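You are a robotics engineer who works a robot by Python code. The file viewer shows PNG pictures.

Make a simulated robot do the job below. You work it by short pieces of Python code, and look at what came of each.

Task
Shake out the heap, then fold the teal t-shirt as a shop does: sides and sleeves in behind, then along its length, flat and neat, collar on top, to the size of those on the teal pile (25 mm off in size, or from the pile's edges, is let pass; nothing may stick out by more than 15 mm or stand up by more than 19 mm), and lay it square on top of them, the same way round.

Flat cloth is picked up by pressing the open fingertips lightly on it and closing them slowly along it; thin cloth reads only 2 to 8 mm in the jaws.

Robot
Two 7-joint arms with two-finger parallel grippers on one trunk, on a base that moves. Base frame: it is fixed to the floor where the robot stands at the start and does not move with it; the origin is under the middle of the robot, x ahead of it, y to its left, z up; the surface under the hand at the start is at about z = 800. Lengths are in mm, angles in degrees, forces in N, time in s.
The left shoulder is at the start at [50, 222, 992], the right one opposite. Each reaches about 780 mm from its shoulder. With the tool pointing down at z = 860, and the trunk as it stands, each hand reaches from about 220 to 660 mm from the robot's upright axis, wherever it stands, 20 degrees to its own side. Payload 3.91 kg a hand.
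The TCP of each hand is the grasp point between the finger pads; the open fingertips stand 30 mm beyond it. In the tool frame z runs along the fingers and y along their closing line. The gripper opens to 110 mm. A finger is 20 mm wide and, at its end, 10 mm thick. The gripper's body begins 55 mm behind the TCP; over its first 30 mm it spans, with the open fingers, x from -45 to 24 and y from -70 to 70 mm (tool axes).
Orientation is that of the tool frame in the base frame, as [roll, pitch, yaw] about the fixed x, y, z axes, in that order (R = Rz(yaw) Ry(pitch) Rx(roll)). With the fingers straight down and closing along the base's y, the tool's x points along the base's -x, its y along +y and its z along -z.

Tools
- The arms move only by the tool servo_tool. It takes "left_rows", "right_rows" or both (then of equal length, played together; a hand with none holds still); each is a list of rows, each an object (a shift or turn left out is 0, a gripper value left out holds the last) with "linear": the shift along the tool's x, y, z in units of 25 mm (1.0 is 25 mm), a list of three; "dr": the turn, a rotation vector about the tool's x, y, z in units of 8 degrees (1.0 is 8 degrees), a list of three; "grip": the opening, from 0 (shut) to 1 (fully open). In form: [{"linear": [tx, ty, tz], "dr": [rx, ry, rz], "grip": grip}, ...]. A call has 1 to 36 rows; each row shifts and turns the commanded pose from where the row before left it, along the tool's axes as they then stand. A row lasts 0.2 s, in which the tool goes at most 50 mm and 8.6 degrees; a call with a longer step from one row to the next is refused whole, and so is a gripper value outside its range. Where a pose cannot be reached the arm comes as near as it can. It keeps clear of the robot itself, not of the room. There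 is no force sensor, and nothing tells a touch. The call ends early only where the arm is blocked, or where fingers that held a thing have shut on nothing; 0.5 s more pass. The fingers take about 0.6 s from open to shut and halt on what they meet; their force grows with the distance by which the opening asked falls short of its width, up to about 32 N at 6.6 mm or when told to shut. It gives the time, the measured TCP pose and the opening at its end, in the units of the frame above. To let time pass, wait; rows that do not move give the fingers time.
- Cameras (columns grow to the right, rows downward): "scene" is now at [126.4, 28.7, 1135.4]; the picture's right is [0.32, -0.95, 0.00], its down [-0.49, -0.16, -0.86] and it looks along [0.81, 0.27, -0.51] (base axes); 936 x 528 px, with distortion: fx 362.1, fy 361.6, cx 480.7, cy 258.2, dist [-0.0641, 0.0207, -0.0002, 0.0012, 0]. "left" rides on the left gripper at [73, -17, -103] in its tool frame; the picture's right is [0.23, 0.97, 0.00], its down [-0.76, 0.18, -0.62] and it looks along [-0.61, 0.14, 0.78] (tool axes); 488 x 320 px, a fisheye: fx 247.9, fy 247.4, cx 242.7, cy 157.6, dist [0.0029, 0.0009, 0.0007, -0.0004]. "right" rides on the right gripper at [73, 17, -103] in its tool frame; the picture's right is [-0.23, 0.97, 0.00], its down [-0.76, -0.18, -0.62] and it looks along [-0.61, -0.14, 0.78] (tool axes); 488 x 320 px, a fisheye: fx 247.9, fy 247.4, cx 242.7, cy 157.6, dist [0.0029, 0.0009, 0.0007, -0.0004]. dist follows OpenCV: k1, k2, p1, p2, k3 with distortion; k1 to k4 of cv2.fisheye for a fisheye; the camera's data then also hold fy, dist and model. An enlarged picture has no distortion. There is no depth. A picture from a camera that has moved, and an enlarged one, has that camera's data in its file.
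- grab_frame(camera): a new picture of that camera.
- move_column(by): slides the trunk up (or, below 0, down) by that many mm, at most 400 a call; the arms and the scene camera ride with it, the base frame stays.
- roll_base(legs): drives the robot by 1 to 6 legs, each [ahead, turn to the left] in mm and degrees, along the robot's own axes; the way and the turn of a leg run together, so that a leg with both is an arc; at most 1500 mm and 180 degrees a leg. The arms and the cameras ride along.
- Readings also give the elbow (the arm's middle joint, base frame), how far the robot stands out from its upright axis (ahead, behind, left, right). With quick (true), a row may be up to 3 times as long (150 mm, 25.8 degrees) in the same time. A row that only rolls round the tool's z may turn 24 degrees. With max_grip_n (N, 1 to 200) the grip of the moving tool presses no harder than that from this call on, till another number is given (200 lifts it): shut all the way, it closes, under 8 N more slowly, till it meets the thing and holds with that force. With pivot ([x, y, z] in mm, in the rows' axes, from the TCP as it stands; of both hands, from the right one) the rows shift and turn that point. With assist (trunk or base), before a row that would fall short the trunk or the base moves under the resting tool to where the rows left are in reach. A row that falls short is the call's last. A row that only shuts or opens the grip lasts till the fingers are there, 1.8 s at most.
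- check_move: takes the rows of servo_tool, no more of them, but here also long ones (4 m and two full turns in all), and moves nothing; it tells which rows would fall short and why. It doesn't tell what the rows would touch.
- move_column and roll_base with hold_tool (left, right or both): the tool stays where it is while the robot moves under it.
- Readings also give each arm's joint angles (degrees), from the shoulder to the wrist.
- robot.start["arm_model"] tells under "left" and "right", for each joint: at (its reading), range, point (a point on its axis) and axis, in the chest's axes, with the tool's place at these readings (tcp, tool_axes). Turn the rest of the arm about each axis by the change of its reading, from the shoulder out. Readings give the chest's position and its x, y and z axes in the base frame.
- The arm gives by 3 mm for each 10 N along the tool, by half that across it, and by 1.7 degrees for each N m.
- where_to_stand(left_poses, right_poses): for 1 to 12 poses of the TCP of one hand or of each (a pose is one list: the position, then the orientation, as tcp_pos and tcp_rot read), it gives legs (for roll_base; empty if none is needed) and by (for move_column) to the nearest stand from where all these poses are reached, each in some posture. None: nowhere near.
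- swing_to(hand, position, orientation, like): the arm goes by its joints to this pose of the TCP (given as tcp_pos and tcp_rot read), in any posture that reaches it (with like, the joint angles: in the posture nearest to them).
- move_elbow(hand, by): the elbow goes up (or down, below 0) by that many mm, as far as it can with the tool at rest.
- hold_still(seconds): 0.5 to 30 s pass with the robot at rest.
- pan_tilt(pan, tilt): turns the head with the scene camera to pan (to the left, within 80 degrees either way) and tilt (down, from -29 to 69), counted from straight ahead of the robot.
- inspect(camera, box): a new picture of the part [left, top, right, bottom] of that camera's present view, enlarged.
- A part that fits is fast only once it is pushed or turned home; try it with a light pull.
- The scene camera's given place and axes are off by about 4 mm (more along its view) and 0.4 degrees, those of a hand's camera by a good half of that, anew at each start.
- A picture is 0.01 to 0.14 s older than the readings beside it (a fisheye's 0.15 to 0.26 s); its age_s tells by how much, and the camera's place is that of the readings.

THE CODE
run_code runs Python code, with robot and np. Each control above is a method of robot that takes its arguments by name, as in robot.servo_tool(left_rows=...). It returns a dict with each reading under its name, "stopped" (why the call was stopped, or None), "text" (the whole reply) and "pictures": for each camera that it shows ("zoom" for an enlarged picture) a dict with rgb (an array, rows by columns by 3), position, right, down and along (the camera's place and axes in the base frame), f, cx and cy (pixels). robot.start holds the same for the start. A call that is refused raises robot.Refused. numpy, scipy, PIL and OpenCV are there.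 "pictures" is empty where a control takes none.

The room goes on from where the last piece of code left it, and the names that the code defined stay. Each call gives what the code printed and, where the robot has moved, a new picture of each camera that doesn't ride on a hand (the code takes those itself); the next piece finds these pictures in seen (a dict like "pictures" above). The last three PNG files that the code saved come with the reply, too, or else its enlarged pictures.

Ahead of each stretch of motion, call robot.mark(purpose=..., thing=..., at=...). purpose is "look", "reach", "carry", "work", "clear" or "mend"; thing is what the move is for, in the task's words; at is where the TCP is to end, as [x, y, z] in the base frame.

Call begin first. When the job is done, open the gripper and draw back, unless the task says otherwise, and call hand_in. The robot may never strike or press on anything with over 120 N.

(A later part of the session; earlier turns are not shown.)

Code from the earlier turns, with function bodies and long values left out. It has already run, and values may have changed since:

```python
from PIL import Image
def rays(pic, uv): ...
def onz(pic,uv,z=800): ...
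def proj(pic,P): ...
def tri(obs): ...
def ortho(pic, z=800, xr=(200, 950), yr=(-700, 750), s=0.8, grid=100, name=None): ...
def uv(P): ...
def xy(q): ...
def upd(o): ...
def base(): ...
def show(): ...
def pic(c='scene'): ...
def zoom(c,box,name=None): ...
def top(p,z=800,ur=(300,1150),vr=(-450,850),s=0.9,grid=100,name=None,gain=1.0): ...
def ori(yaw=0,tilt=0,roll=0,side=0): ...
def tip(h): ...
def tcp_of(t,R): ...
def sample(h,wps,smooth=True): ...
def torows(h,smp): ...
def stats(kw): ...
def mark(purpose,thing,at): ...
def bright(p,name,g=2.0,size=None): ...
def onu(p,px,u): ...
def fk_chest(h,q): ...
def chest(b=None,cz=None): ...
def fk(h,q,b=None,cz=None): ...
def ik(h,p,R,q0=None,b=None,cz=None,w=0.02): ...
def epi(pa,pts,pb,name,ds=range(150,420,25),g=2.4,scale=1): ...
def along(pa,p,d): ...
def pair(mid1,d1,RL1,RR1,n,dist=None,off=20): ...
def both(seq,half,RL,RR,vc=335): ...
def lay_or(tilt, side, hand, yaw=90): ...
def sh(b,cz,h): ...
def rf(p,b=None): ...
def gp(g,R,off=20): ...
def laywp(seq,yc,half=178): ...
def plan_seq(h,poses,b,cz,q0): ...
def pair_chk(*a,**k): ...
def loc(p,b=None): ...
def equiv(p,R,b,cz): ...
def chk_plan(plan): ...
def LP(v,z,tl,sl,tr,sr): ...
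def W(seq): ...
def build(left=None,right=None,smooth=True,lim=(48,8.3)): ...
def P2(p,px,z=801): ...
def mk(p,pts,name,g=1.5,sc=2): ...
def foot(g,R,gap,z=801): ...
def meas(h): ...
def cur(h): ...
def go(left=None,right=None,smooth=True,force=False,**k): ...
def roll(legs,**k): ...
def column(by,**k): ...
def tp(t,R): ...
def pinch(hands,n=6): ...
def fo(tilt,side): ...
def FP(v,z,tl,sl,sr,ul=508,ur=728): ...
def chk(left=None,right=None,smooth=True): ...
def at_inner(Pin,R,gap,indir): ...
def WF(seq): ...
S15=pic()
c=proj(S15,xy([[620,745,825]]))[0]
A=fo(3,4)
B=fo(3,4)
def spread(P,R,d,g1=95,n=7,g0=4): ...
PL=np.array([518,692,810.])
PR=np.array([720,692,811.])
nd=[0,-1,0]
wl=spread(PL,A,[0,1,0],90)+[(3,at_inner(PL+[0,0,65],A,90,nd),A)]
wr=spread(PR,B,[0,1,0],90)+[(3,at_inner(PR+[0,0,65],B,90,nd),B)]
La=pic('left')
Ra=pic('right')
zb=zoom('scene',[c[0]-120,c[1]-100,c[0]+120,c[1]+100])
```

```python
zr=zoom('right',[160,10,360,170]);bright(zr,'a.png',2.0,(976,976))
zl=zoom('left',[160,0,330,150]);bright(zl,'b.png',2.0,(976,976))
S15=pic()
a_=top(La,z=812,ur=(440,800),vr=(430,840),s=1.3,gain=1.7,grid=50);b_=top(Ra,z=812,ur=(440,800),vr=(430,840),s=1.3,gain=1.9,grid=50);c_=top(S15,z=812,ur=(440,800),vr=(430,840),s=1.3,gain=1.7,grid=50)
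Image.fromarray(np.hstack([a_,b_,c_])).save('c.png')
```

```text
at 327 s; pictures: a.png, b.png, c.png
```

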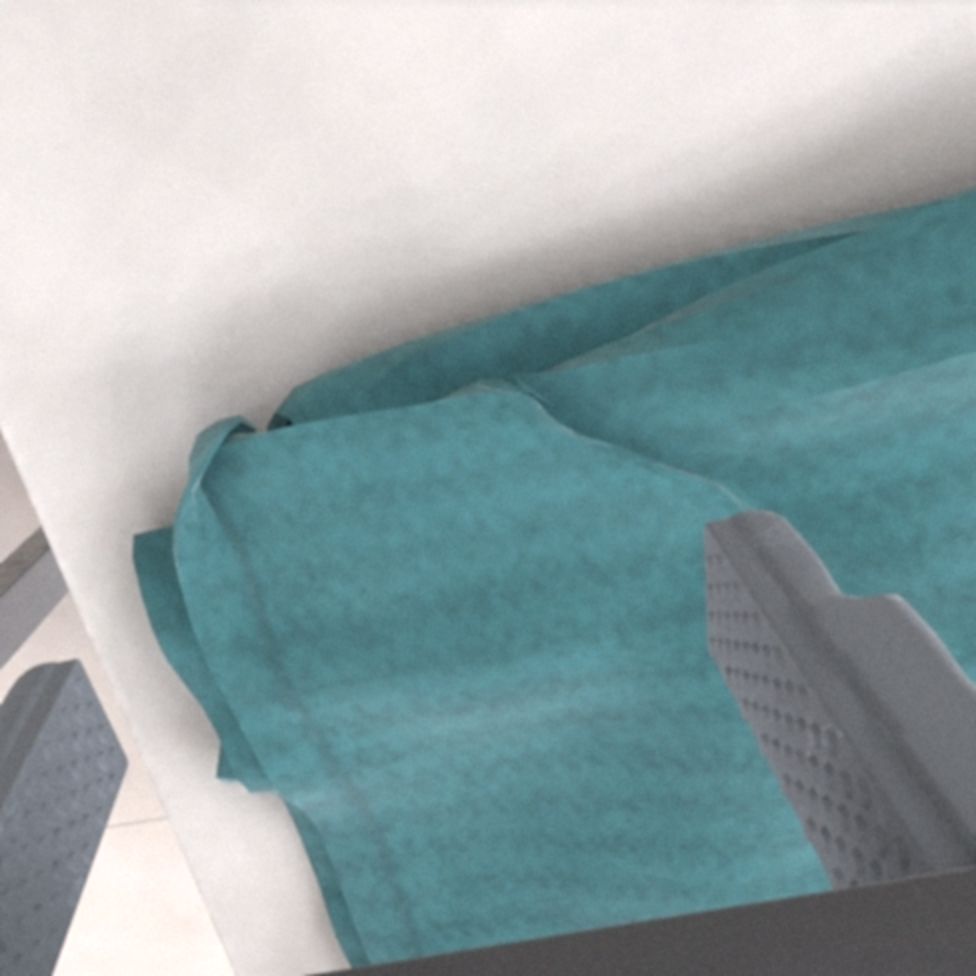

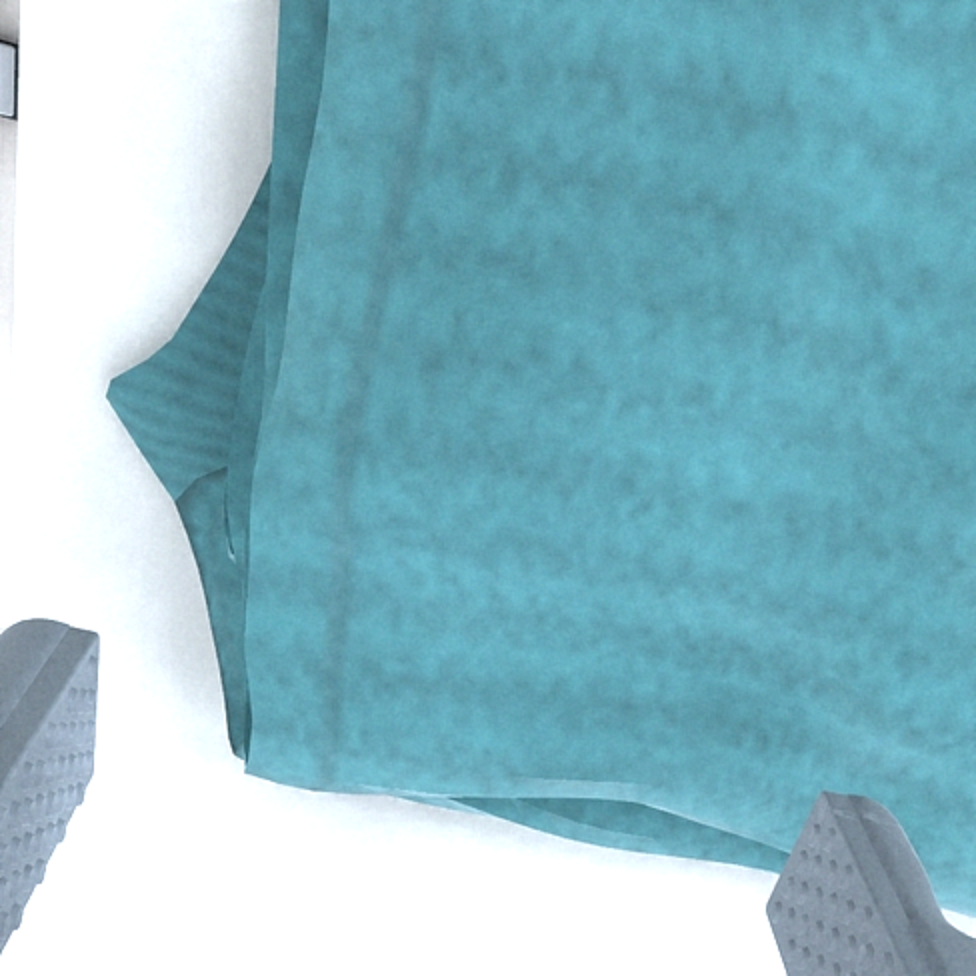

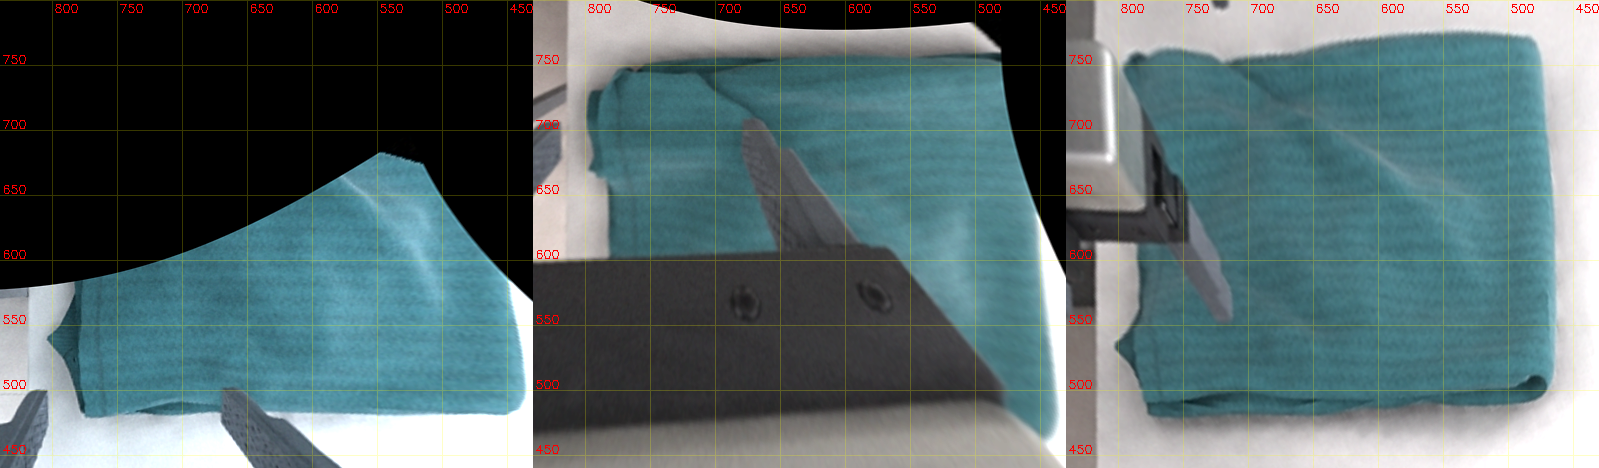

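```python
B=fo(0,3)
mark('work','even up the hem with the shoulders',[728,515,890])
go(None,[(6,tp([728,552,860],B),B,.1),(3,tp([728,550,812.5],B),B),(4,tp([728,522,812.5],B),B)])
S16=pic();top(S16,z=815,ur=(440,800),vr=(430,840),s=2,name='c.png',gain=1.7,grid=50)
zb=zoom('scene',[440,125,680,260]);bright(zb,'a.png',2.2)
Ra=pic('right');bright(Ra,'b.png',1.8,(976,640))
```

```text
right meas-cmd [0.  0.3 0.8]
left uvz [515.7 735.2 906.1] rot [-177.1, -4.3, -14.3] gap 90.1 q [95.9, 4.2, -101.2, 83.9, -87.8, 78.1, 34.5] elb [ 254.7  867.4 1143. ]
right uvz [726.4 522.3 843.3] rot [179.9, -3.0, -13.9] gap 11.2 q [88.1, 65.4, -103.2, 98.9, -96.2, 74.9, 79.4] elb [ 642.9  253.  1107. ]
base [166.8 461.2  44.6] chest z 1115.8 t 330.6 out [520.0, 290.0, 290.0, 550.0] head [-14.9, 52.1]
at 331 s; pictures: scene, c.png, a.png, b.png
```

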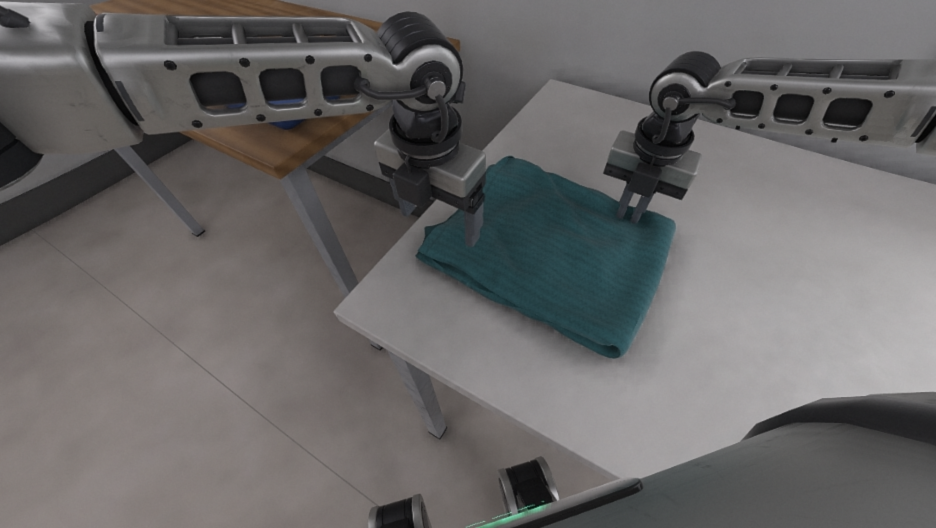

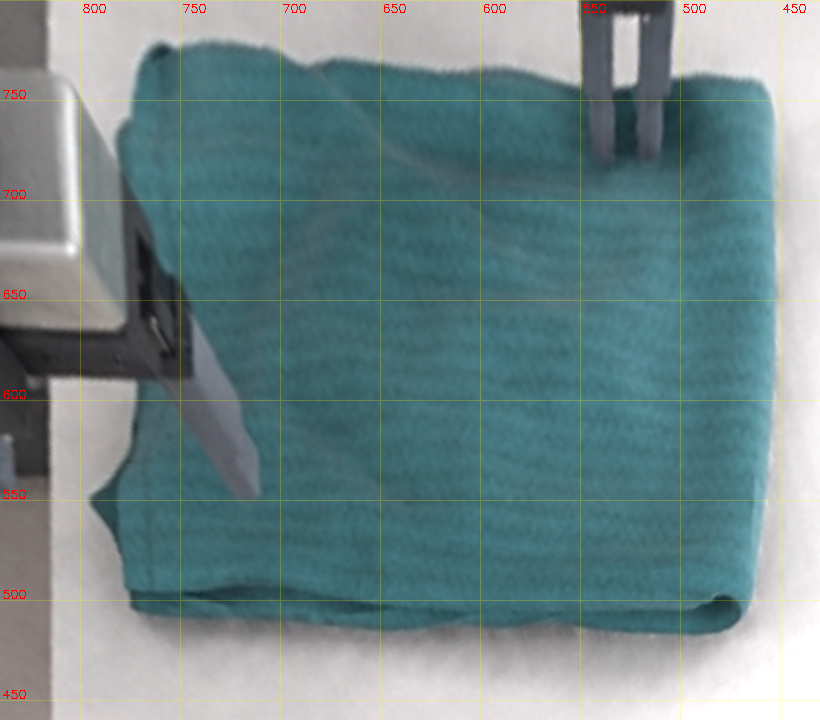

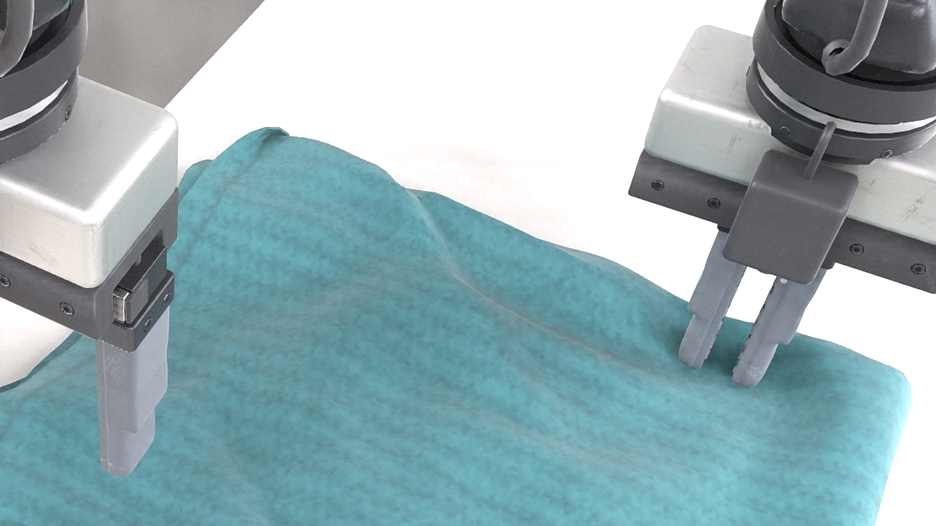

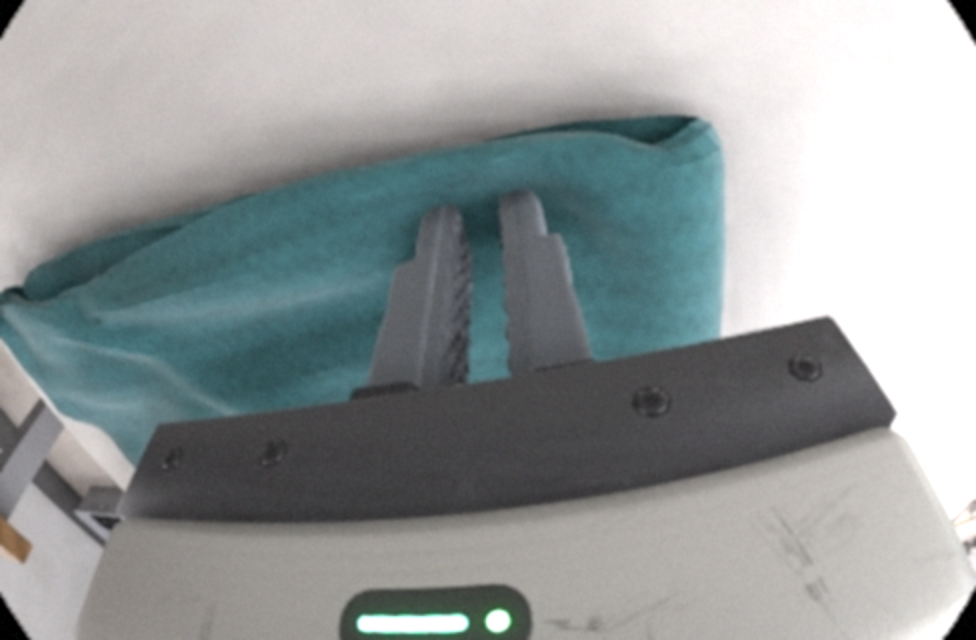

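```python
B=ori(0,3,-90)
mark('reach','the far hem corner',[750,725,850])
go(None,[(3,tp([728,530,860],fo(0,3)),fo(0,3),.2),(11,tp([748,720,885],B),B,.4)])
Ra2=pic('right');bright(Ra2,'b.png',1.8,(976,640))
zr2=zoom('right',[130,20,330,190]);bright(zr2,'a.png',2.0,(976,976))
top(Ra2,z=815,ur=(600,820),vr=(620,840),s=3.5,name='c.png',gain=1.9,grid=20)
```

```text
right meas-cmd [ 0.3 -0.4 -0.3]
left uvz [515.8 735.  906.2] rot [-177.1, -4.3, -14.3] gap 90.1 q [96.1, 4.3, -101.0, 84.0, -87.6, 78.3, 34.5] elb [ 254.7  867.4 1142. ]
right uvz [746.7 719.6 914.7] rot [177.2, 0.0, 76.2] gap 44.4 q [93.1, 26.7, -99.0, 55.4, -86.0, 84.5, -17.0] elb [ 634.8  451.  1125. ]
base [166.8 461.2  44.6] chest z 1113.6 t 334.0 out [680.0, 290.0, 290.0, 400.0] head [-14.9, 52.1]
at 334 s; pictures: scene, b.png, a.png, c.png
```

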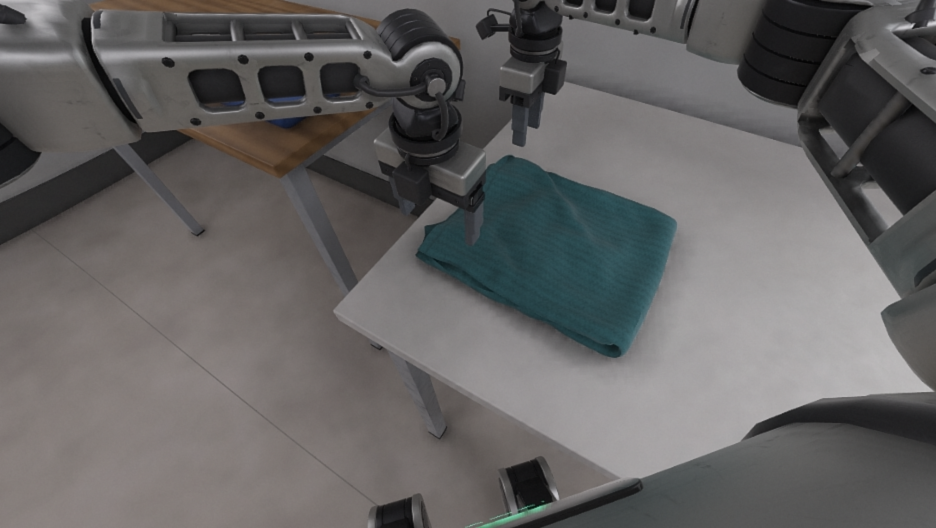

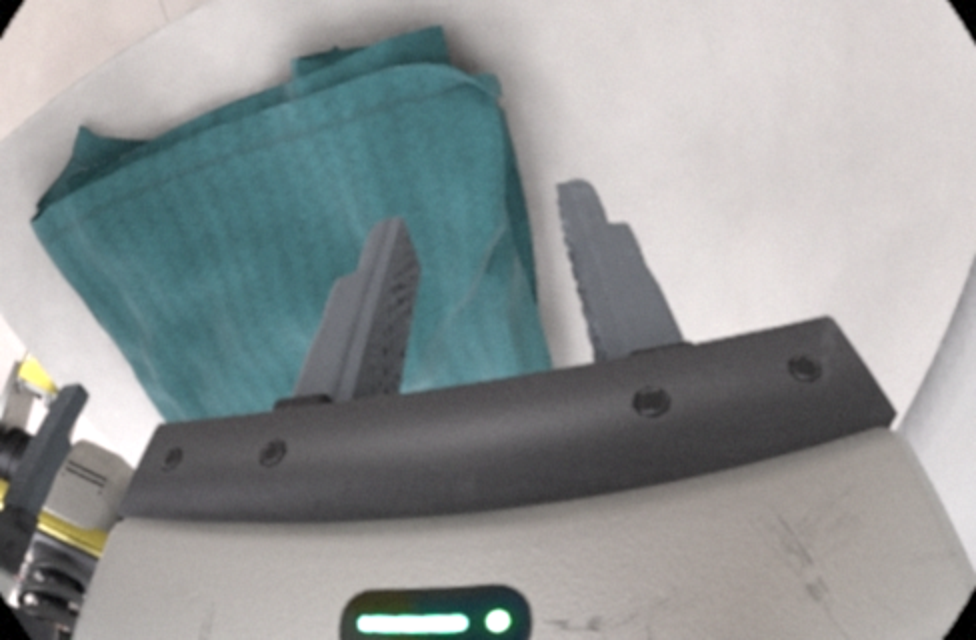

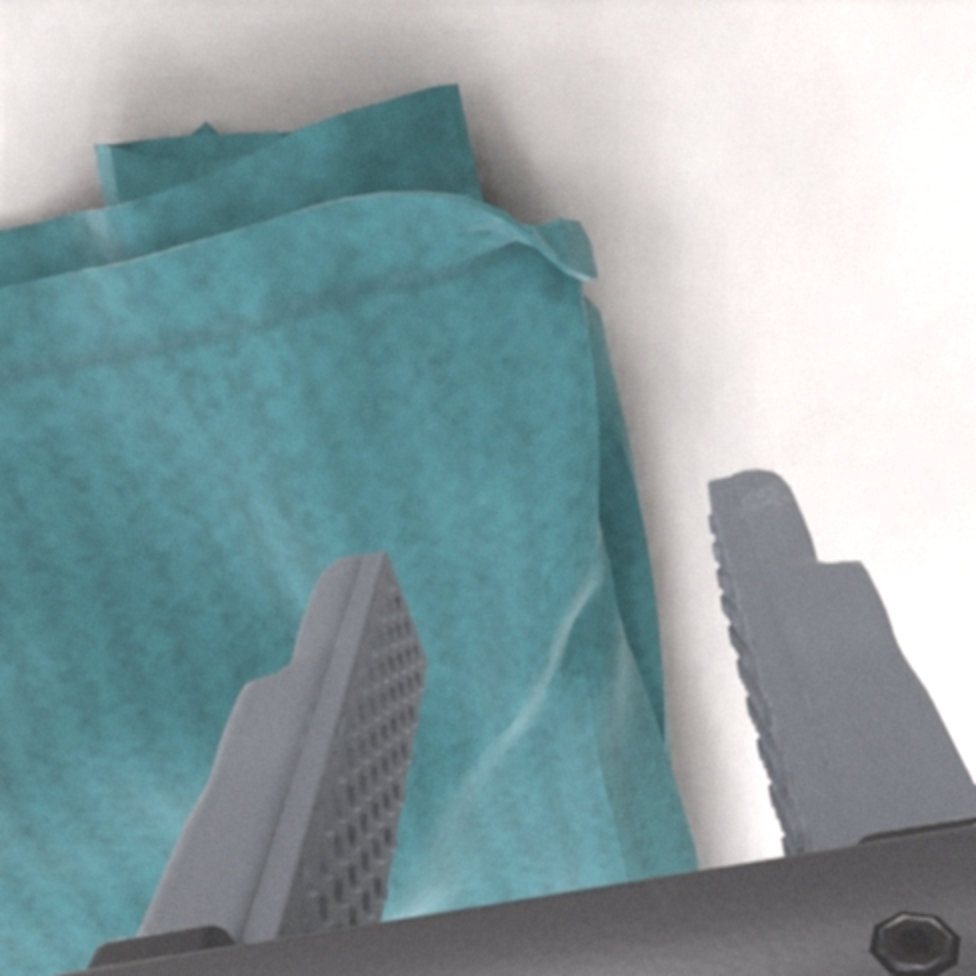

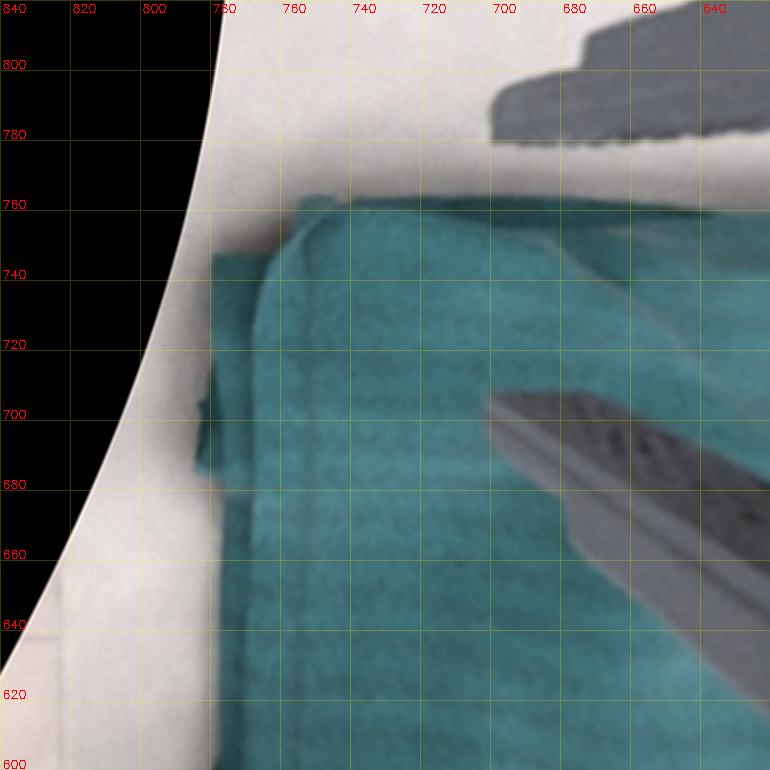

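```python
zb=zoom('scene',[465,135,585,205]);bright(zb,'a.png',2.4)
epi(zr2,[[597/2,277/2],[458/2,85/2],[600/2,520/2],[575/2,222/2]],zb,'b.png',ds=range(170,230,10),g=2.4)
for p in [[597/2,277/2],[458/2,85/2],[600/2,520/2]]: print([along(zr2,p,d) for d in(180,200,220)])
```

```text
[array([763.7, 750.7, 843.6]), array([764.3, 746.1, 824.1]), array([764.9, 741.5, 804.6])]
[array([749.1, 780.2, 839.3]), array([748.1, 778.9, 819.4]), array([747. , 777.6, 799.4])]
[array([756. , 715.3, 855.8]), array([755.7, 706.8, 837.7]), array([755.5, 698.3, 819.6])]
at 334 s; pictures: a.png, b.png
```

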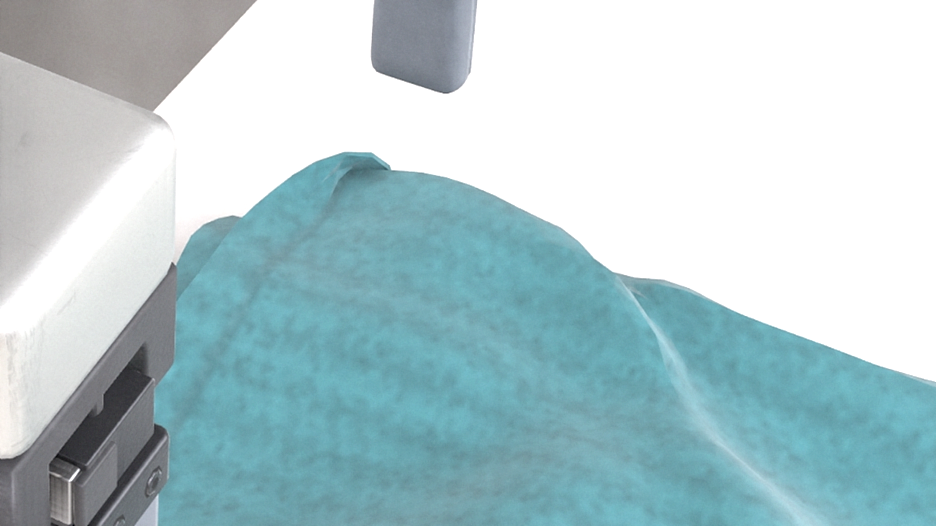

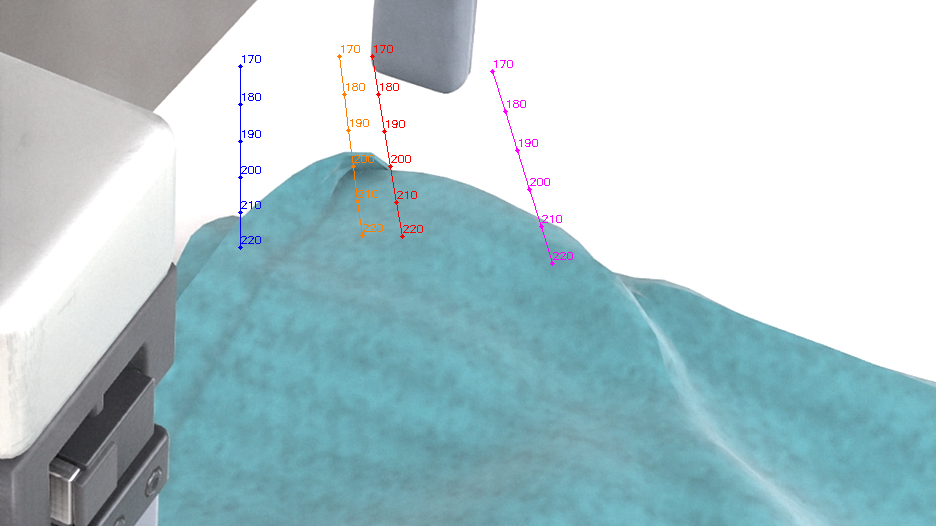

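```python
mark('work','even up the hem with the shoulders',[748,705,850])
go(None,[(4,tp([748,735,825],B),B,.38),(2,tp([748,735,814],B),B),(6,tp([748,735,814.2],B),B,(.38,0.03)),(2,tp([748,735,816],B),B,0),(2,tp([748,733,822],B),B),(4,tp([748,708,822],B),B)])
Ra2=pic('right');bright(Ra2,'b.png',1.8,(976,640))
zb=zoom('scene',[455,125,615,225]);bright(zb,'a.png',2.4)
top(Ra2,z=810,ur=(600,820),vr=(620,840),s=3.5,name='c.png',gain=1.9,grid=20)
```

```text
right meas-cmd [ 0.1 -0.2 -0.1]
left uvz [515.7 735.2 906.1] rot [-177.1, -4.3, -14.3] gap 90.1 q [96.1, 4.3, -101.0, 84.0, -87.6, 78.3, 34.5] elb [ 253.8  867.1 1142. ]
right uvz [746.5 707.8 851.9] rot [176.7, 0.2, 75.7] gap 4.1 q [87.2, 28.3, -100.6, 57.6, -89.0, 78.0, -15.3] elb [ 636.7  443.2 1097. ]
base [166.8 461.2  44.6] chest z 1113.6 t 344.4 out [670.0, 290.0, 290.0, 410.0] head [-14.9, 52.1]
at 345 s; pictures: scene, b.png, a.png, c.png
```

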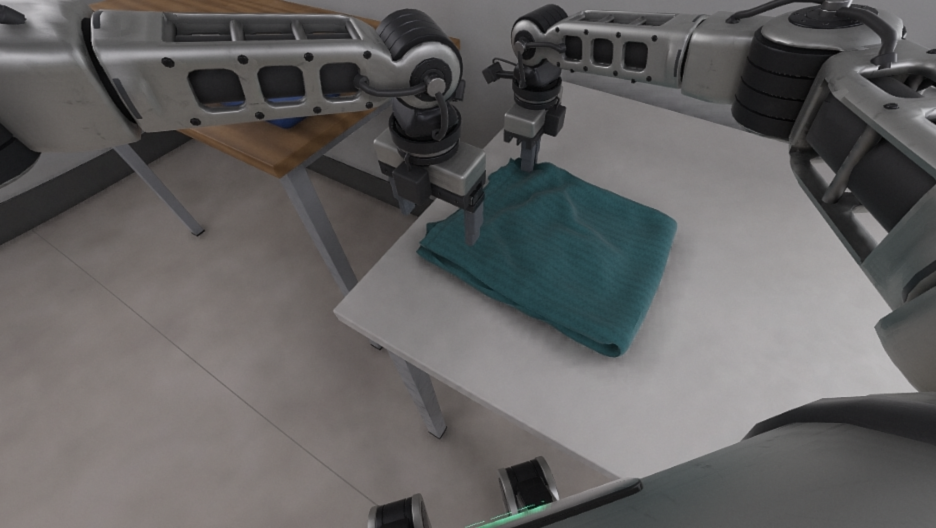

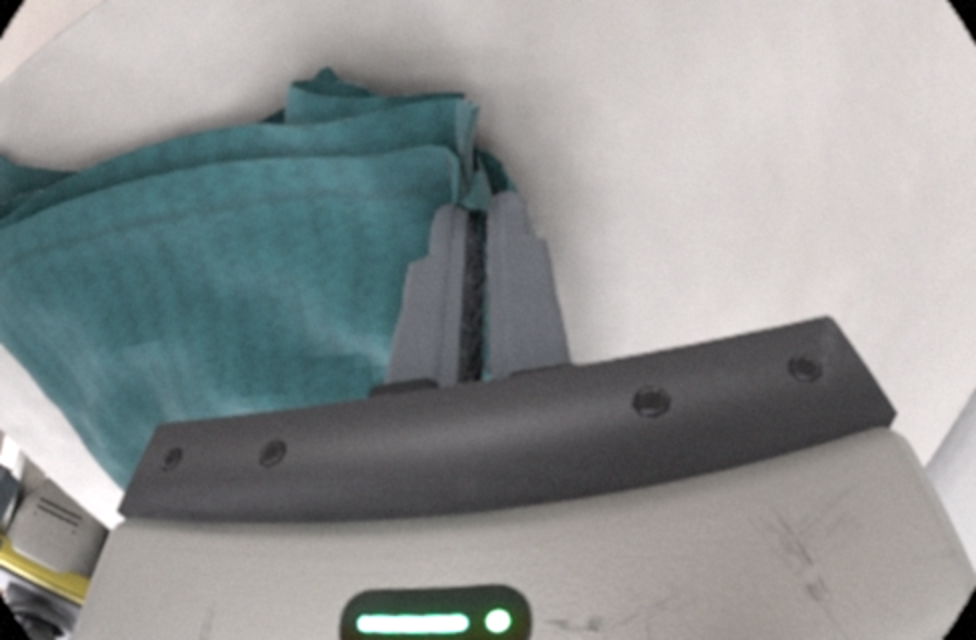

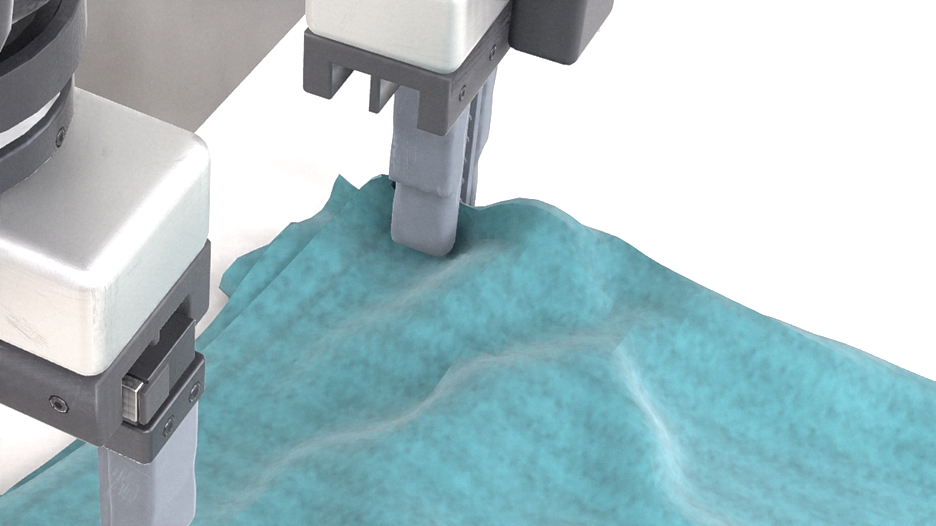

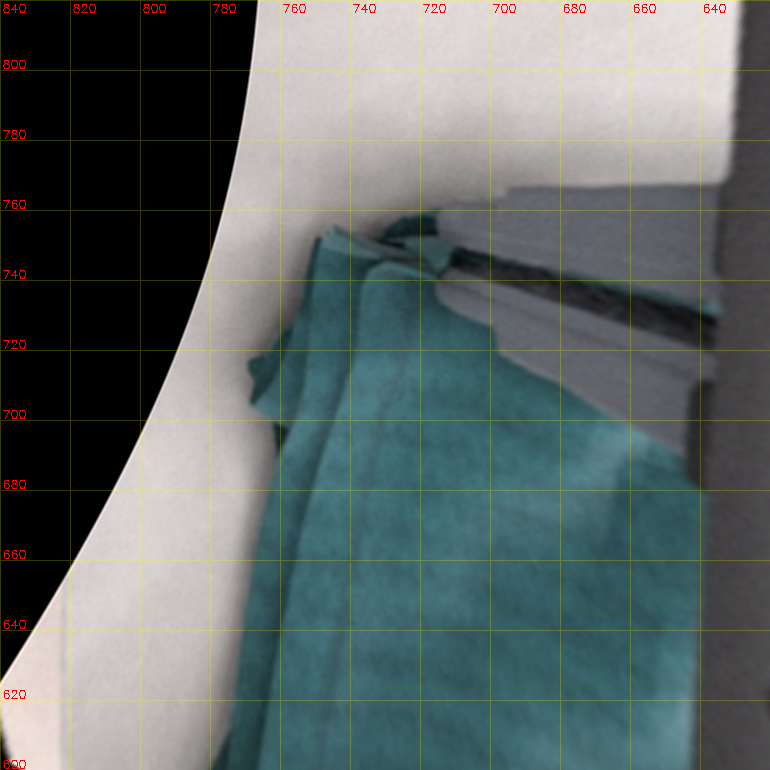

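```python
A=fo(0,3)
go([(3,tp([535,712,830],A),A,.75),(2,tp([535,712,809.5],A),A),(6,None)],[(5,tp([748,708,828],B),B),(2,None),(4,tp([748,690,826],B),B)])
Ra2=pic('right');bright(Ra2,'b.png',1.8,(976,640))
zb=zoom('scene',[455,125,615,225]);bright(zb,'a.png',2.4)
top(Ra2,z=808,ur=(600,820),vr=(620,840),s=3.5,name='c.png',gain=1.9,grid=20)
```

```text
left meas-cmd [ 0.4 -0.3  1.4]
right meas-cmd [0.2 0.  0.3]
left uvz [533.8 711.7 840.9] rot [179.9, -2.8, -14.2] gap 82.1 q [88.1, -2.1, -103.9, 74.6, -89.5, 73.8, 32.2] elb [ 277.2  843.2 1099. ]
right uvz [746.6 690.  856.3] rot [176.7, -0.3, 76.1] gap 4.1 q [87.9, 32.8, -100.5, 63.5, -89.5, 77.7, -14.3] elb [ 644.2  421.4 1100. ]
base [166.8 461.2  44.6] chest z 1113.6 t 347.2 out [660.0, 290.0, 290.0, 430.0] head [-14.9, 52.1]
at 347 s; pictures: scene, b.png, a.png, c.png
```

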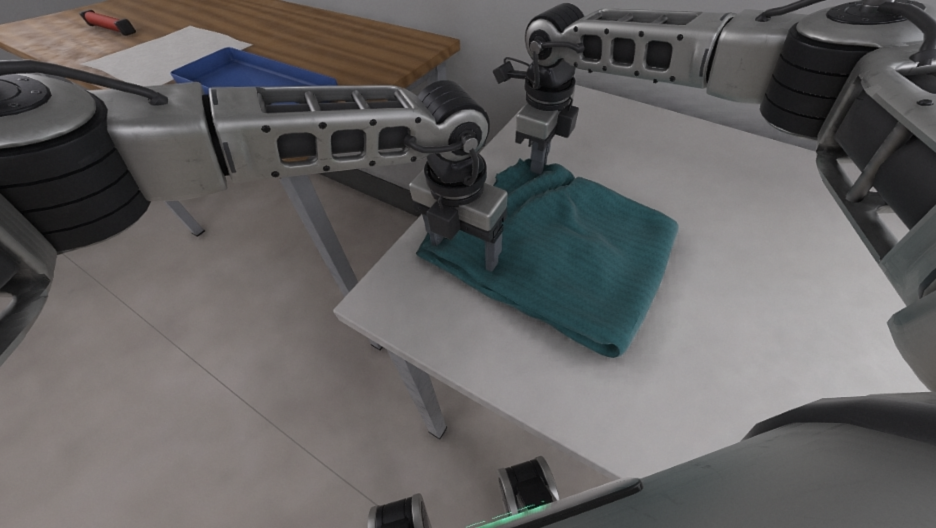

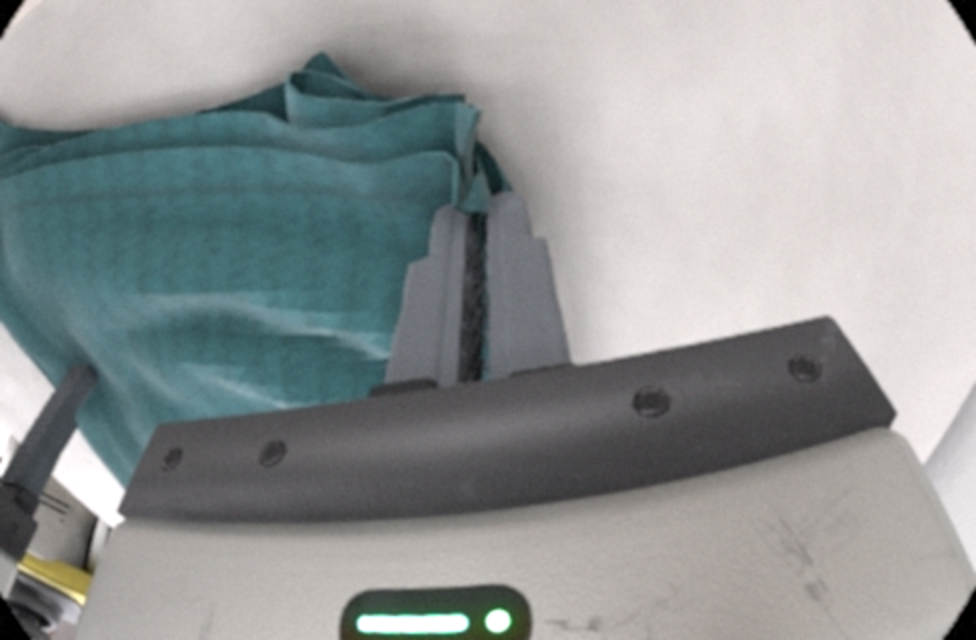

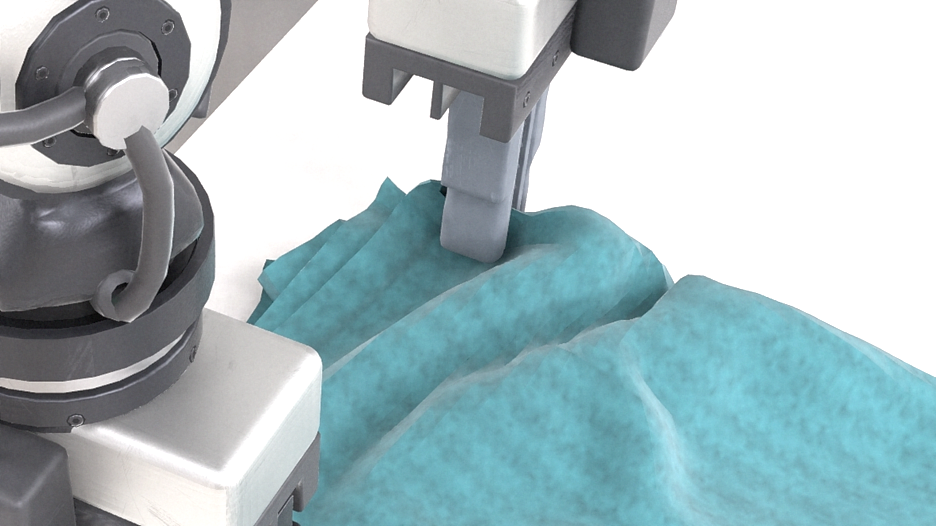

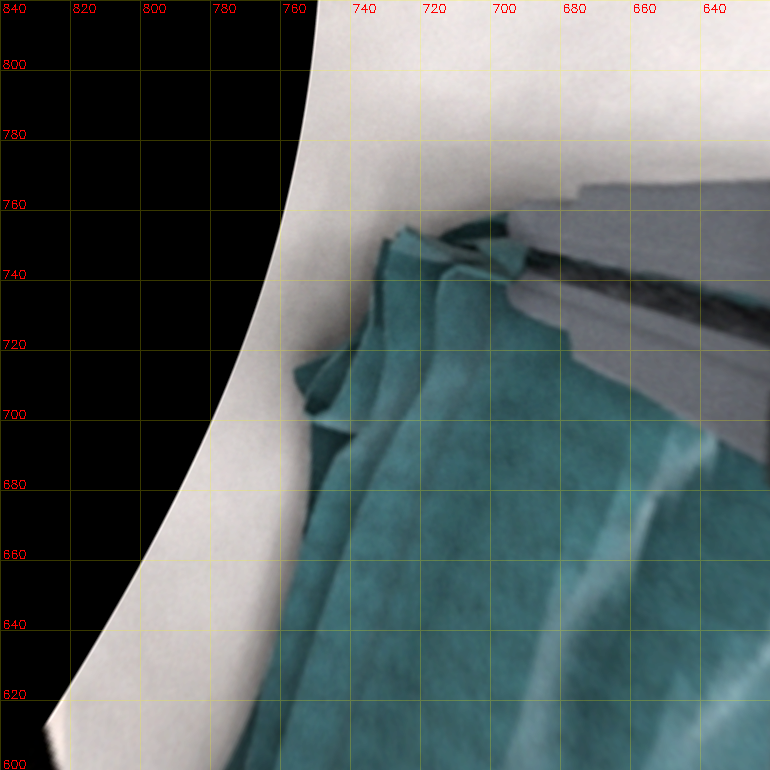

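```python
show()
ps=pic('scene'); pl=pic('left'); pr=pic('right')
bright(ps,'a.png',1.5,None) if False else None
from PIL import Image
Image.fromarray(ps['rgb']).save('a.png')
Image.fromarray(pl['rgb']).resize((976,640)).save('b.png')
Image.fromarray(pr['rgb']).resize((976,640)).save('c.png')
```

```text
left uvz [533.8 711.7 840.9] rot [179.9, -2.8, -14.2] gap 82.1 q [88.1, -2.1, -103.9, 74.6, -89.5, 73.8, 32.2] elb [ 277.2  843.2 1099. ]
right uvz [746.6 690.  856.3] rot [176.7, -0.3, 76.1] gap 4.1 q [87.9, 32.8, -100.5, 63.5, -89.5, 77.7, -14.3] elb [ 644.2  421.4 1100. ]
base [166.8 461.2  44.6] chest z 1113.6 t 347.2 out [660.0, 290.0, 290.0, 430.0] head [-14.9, 52.1]
at 347 s; pictures: a.png, b.png, c.png
```

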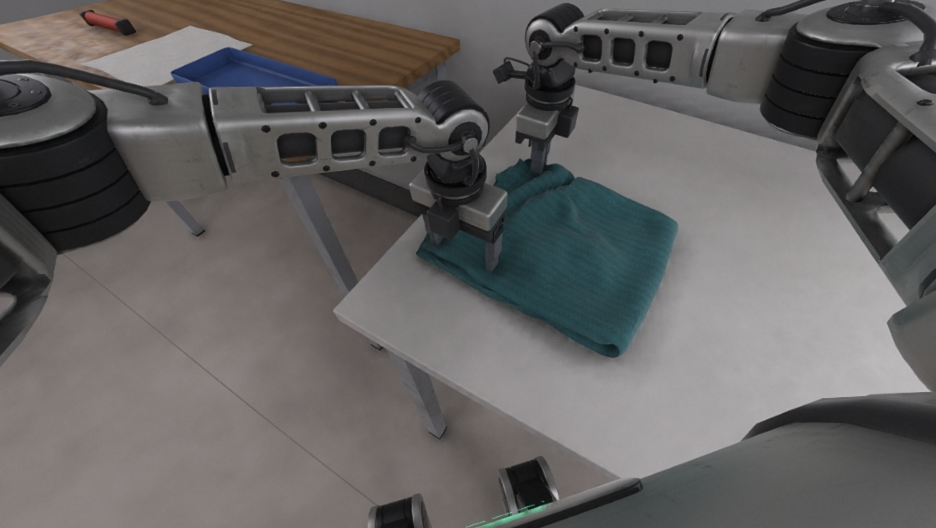

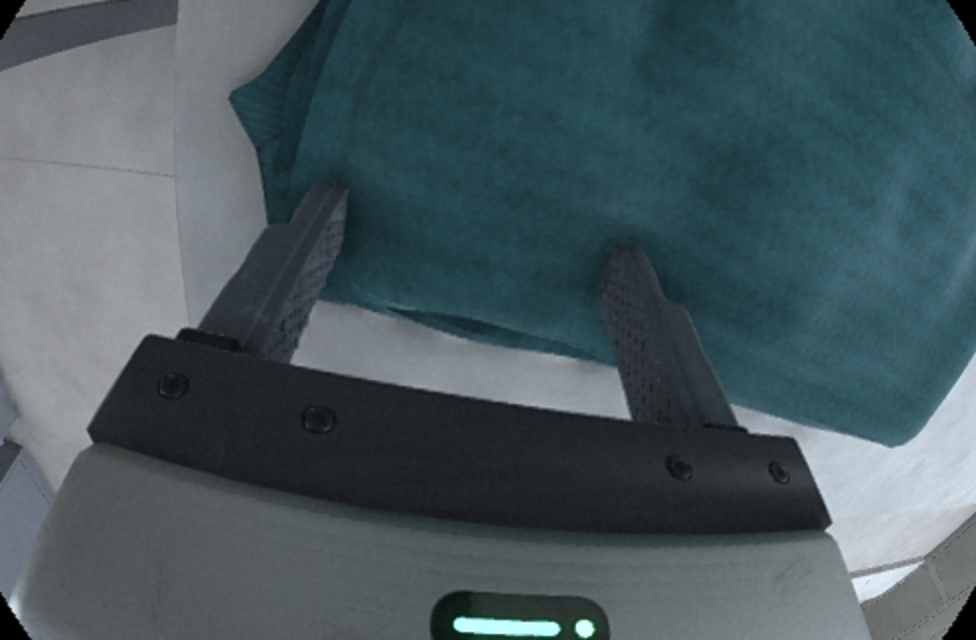

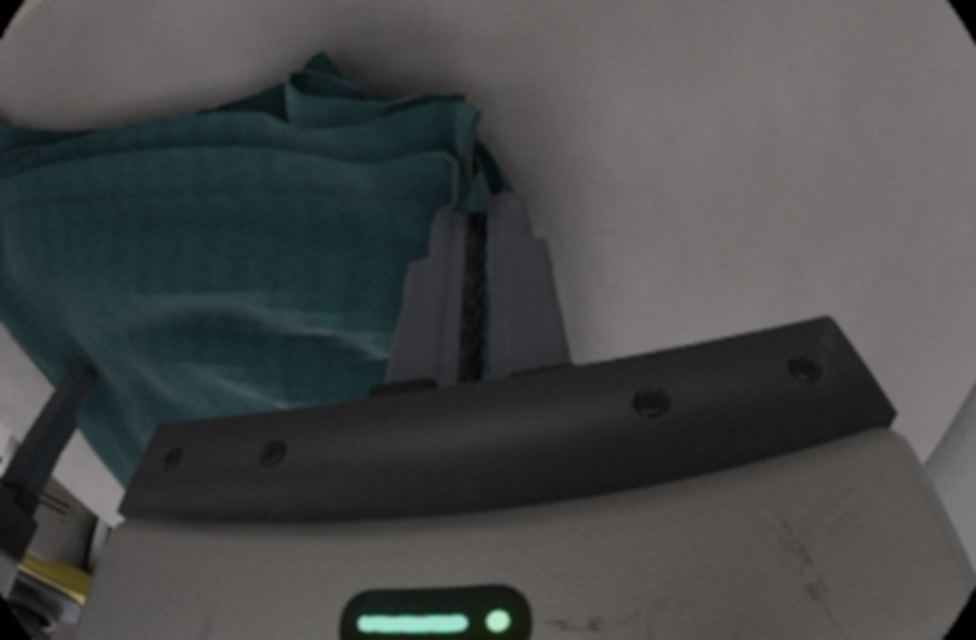

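```python
z1=zoom('scene',[470,120,690,260]); bright(z1,'a.png',1.8)
z2=zoom('right',[100,10,290,135]); bright(z2,'b.png',2.0)
top(ps,z=810,ur=(440,840),vr=(420,840),s=2.0,grid=50,name='c.png',gain=1.6)
```

```text
at 347 s; pictures: a.png, b.png, c.png
```

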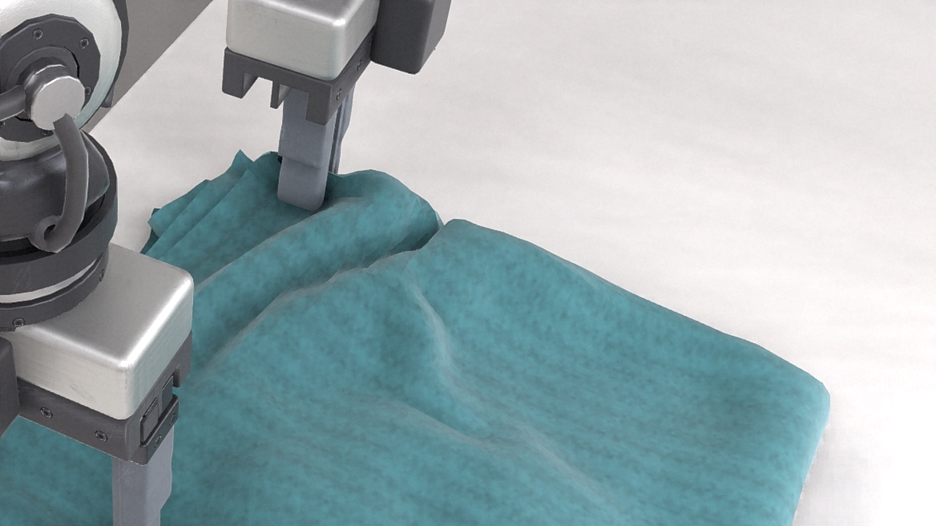

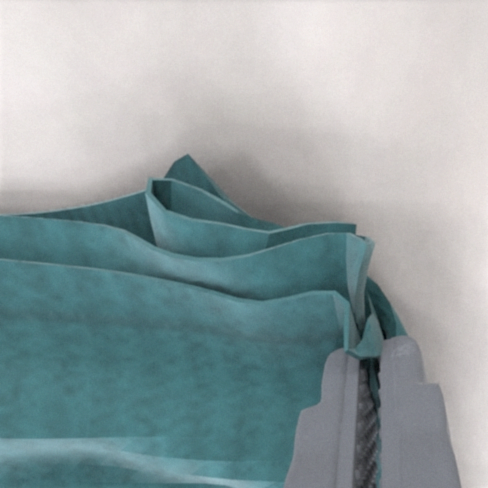

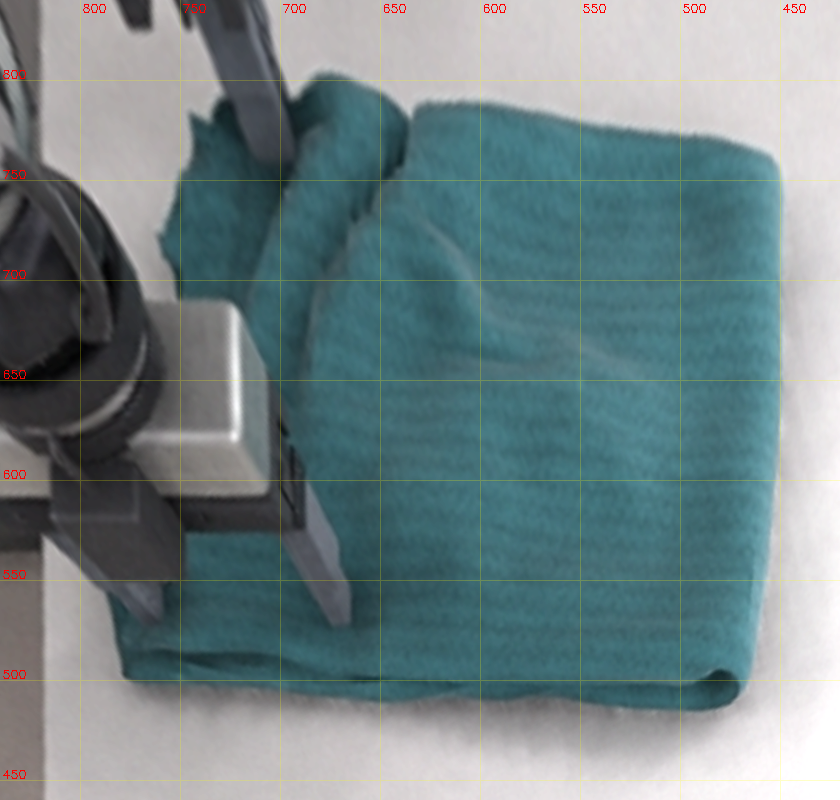

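```python
B=ori(0,3,-90)
mark('work','teal t-shirt: draw the hump out of the far side',tp([746,724,811],B))
go(right=[(3,tp([747,692,811],B),B,None),(5,tp([744,724,811],B),B,None)],smooth=False)
show(); print(meas('right')[0]-cur('right')[0])
z1=zoom('scene',[470,120,690,260]); bright(z1,'a.png',1.8)
z2=zoom('right',[100,10,290,135]); bright(z2,'b.png',2.0)
ps=pic('scene'); top(ps,z=810,ur=(440,840),vr=(420,840),s=2.0,grid=50,name='c.png',gain=1.6)
```

```text
right meas-cmd [ 0.2 -0.5  1.3]
left uvz [533.6 711.8 841. ] rot [179.9, -2.8, -14.1] gap 82.1 q [88.1, -2.1, -103.9, 74.6, -89.6, 73.7, 32.2] elb [ 277.2  843.2 1099. ]
right uvz [742.6 723.5 842.3] rot [177.1, 0.1, 76.1] gap 4.1 q [85.6, 24.5, -100.0, 52.4, -88.8, 77.5, -17.1] elb [ 629.2  460.9 1089. ]
base [166.8 461.2  44.6] chest z 1113.6 t 349.3 out [680.0, 290.0, 290.0, 390.0] head [-14.9, 52.1]
left uvz [533.6 711.8 841. ] rot [179.9, -2.8, -14.1] gap 82.1 q [88.1, -2.1, -103.9, 74.6, -89.6, 73.7, 32.2] elb [ 277.2  843.2 1099. ]
right uvz [742.6 723.5 842.3] rot [177.1, 0.1, 76.1] gap 4.1 q [85.6, 24.5, -100.0, 52.4, -88.8, 77.5, -17.1] elb [ 629.2  460.9 1089. ]
base [166.8 461.2  44.6] chest z 1113.6 t 349.3 out [680.0, 290.0, 290.0, 390.0] head [-14.9, 52.1]
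[ 0.2 -0.5  1.3]
at 349 s; pictures: scene, a.png, b.png, c.png
```

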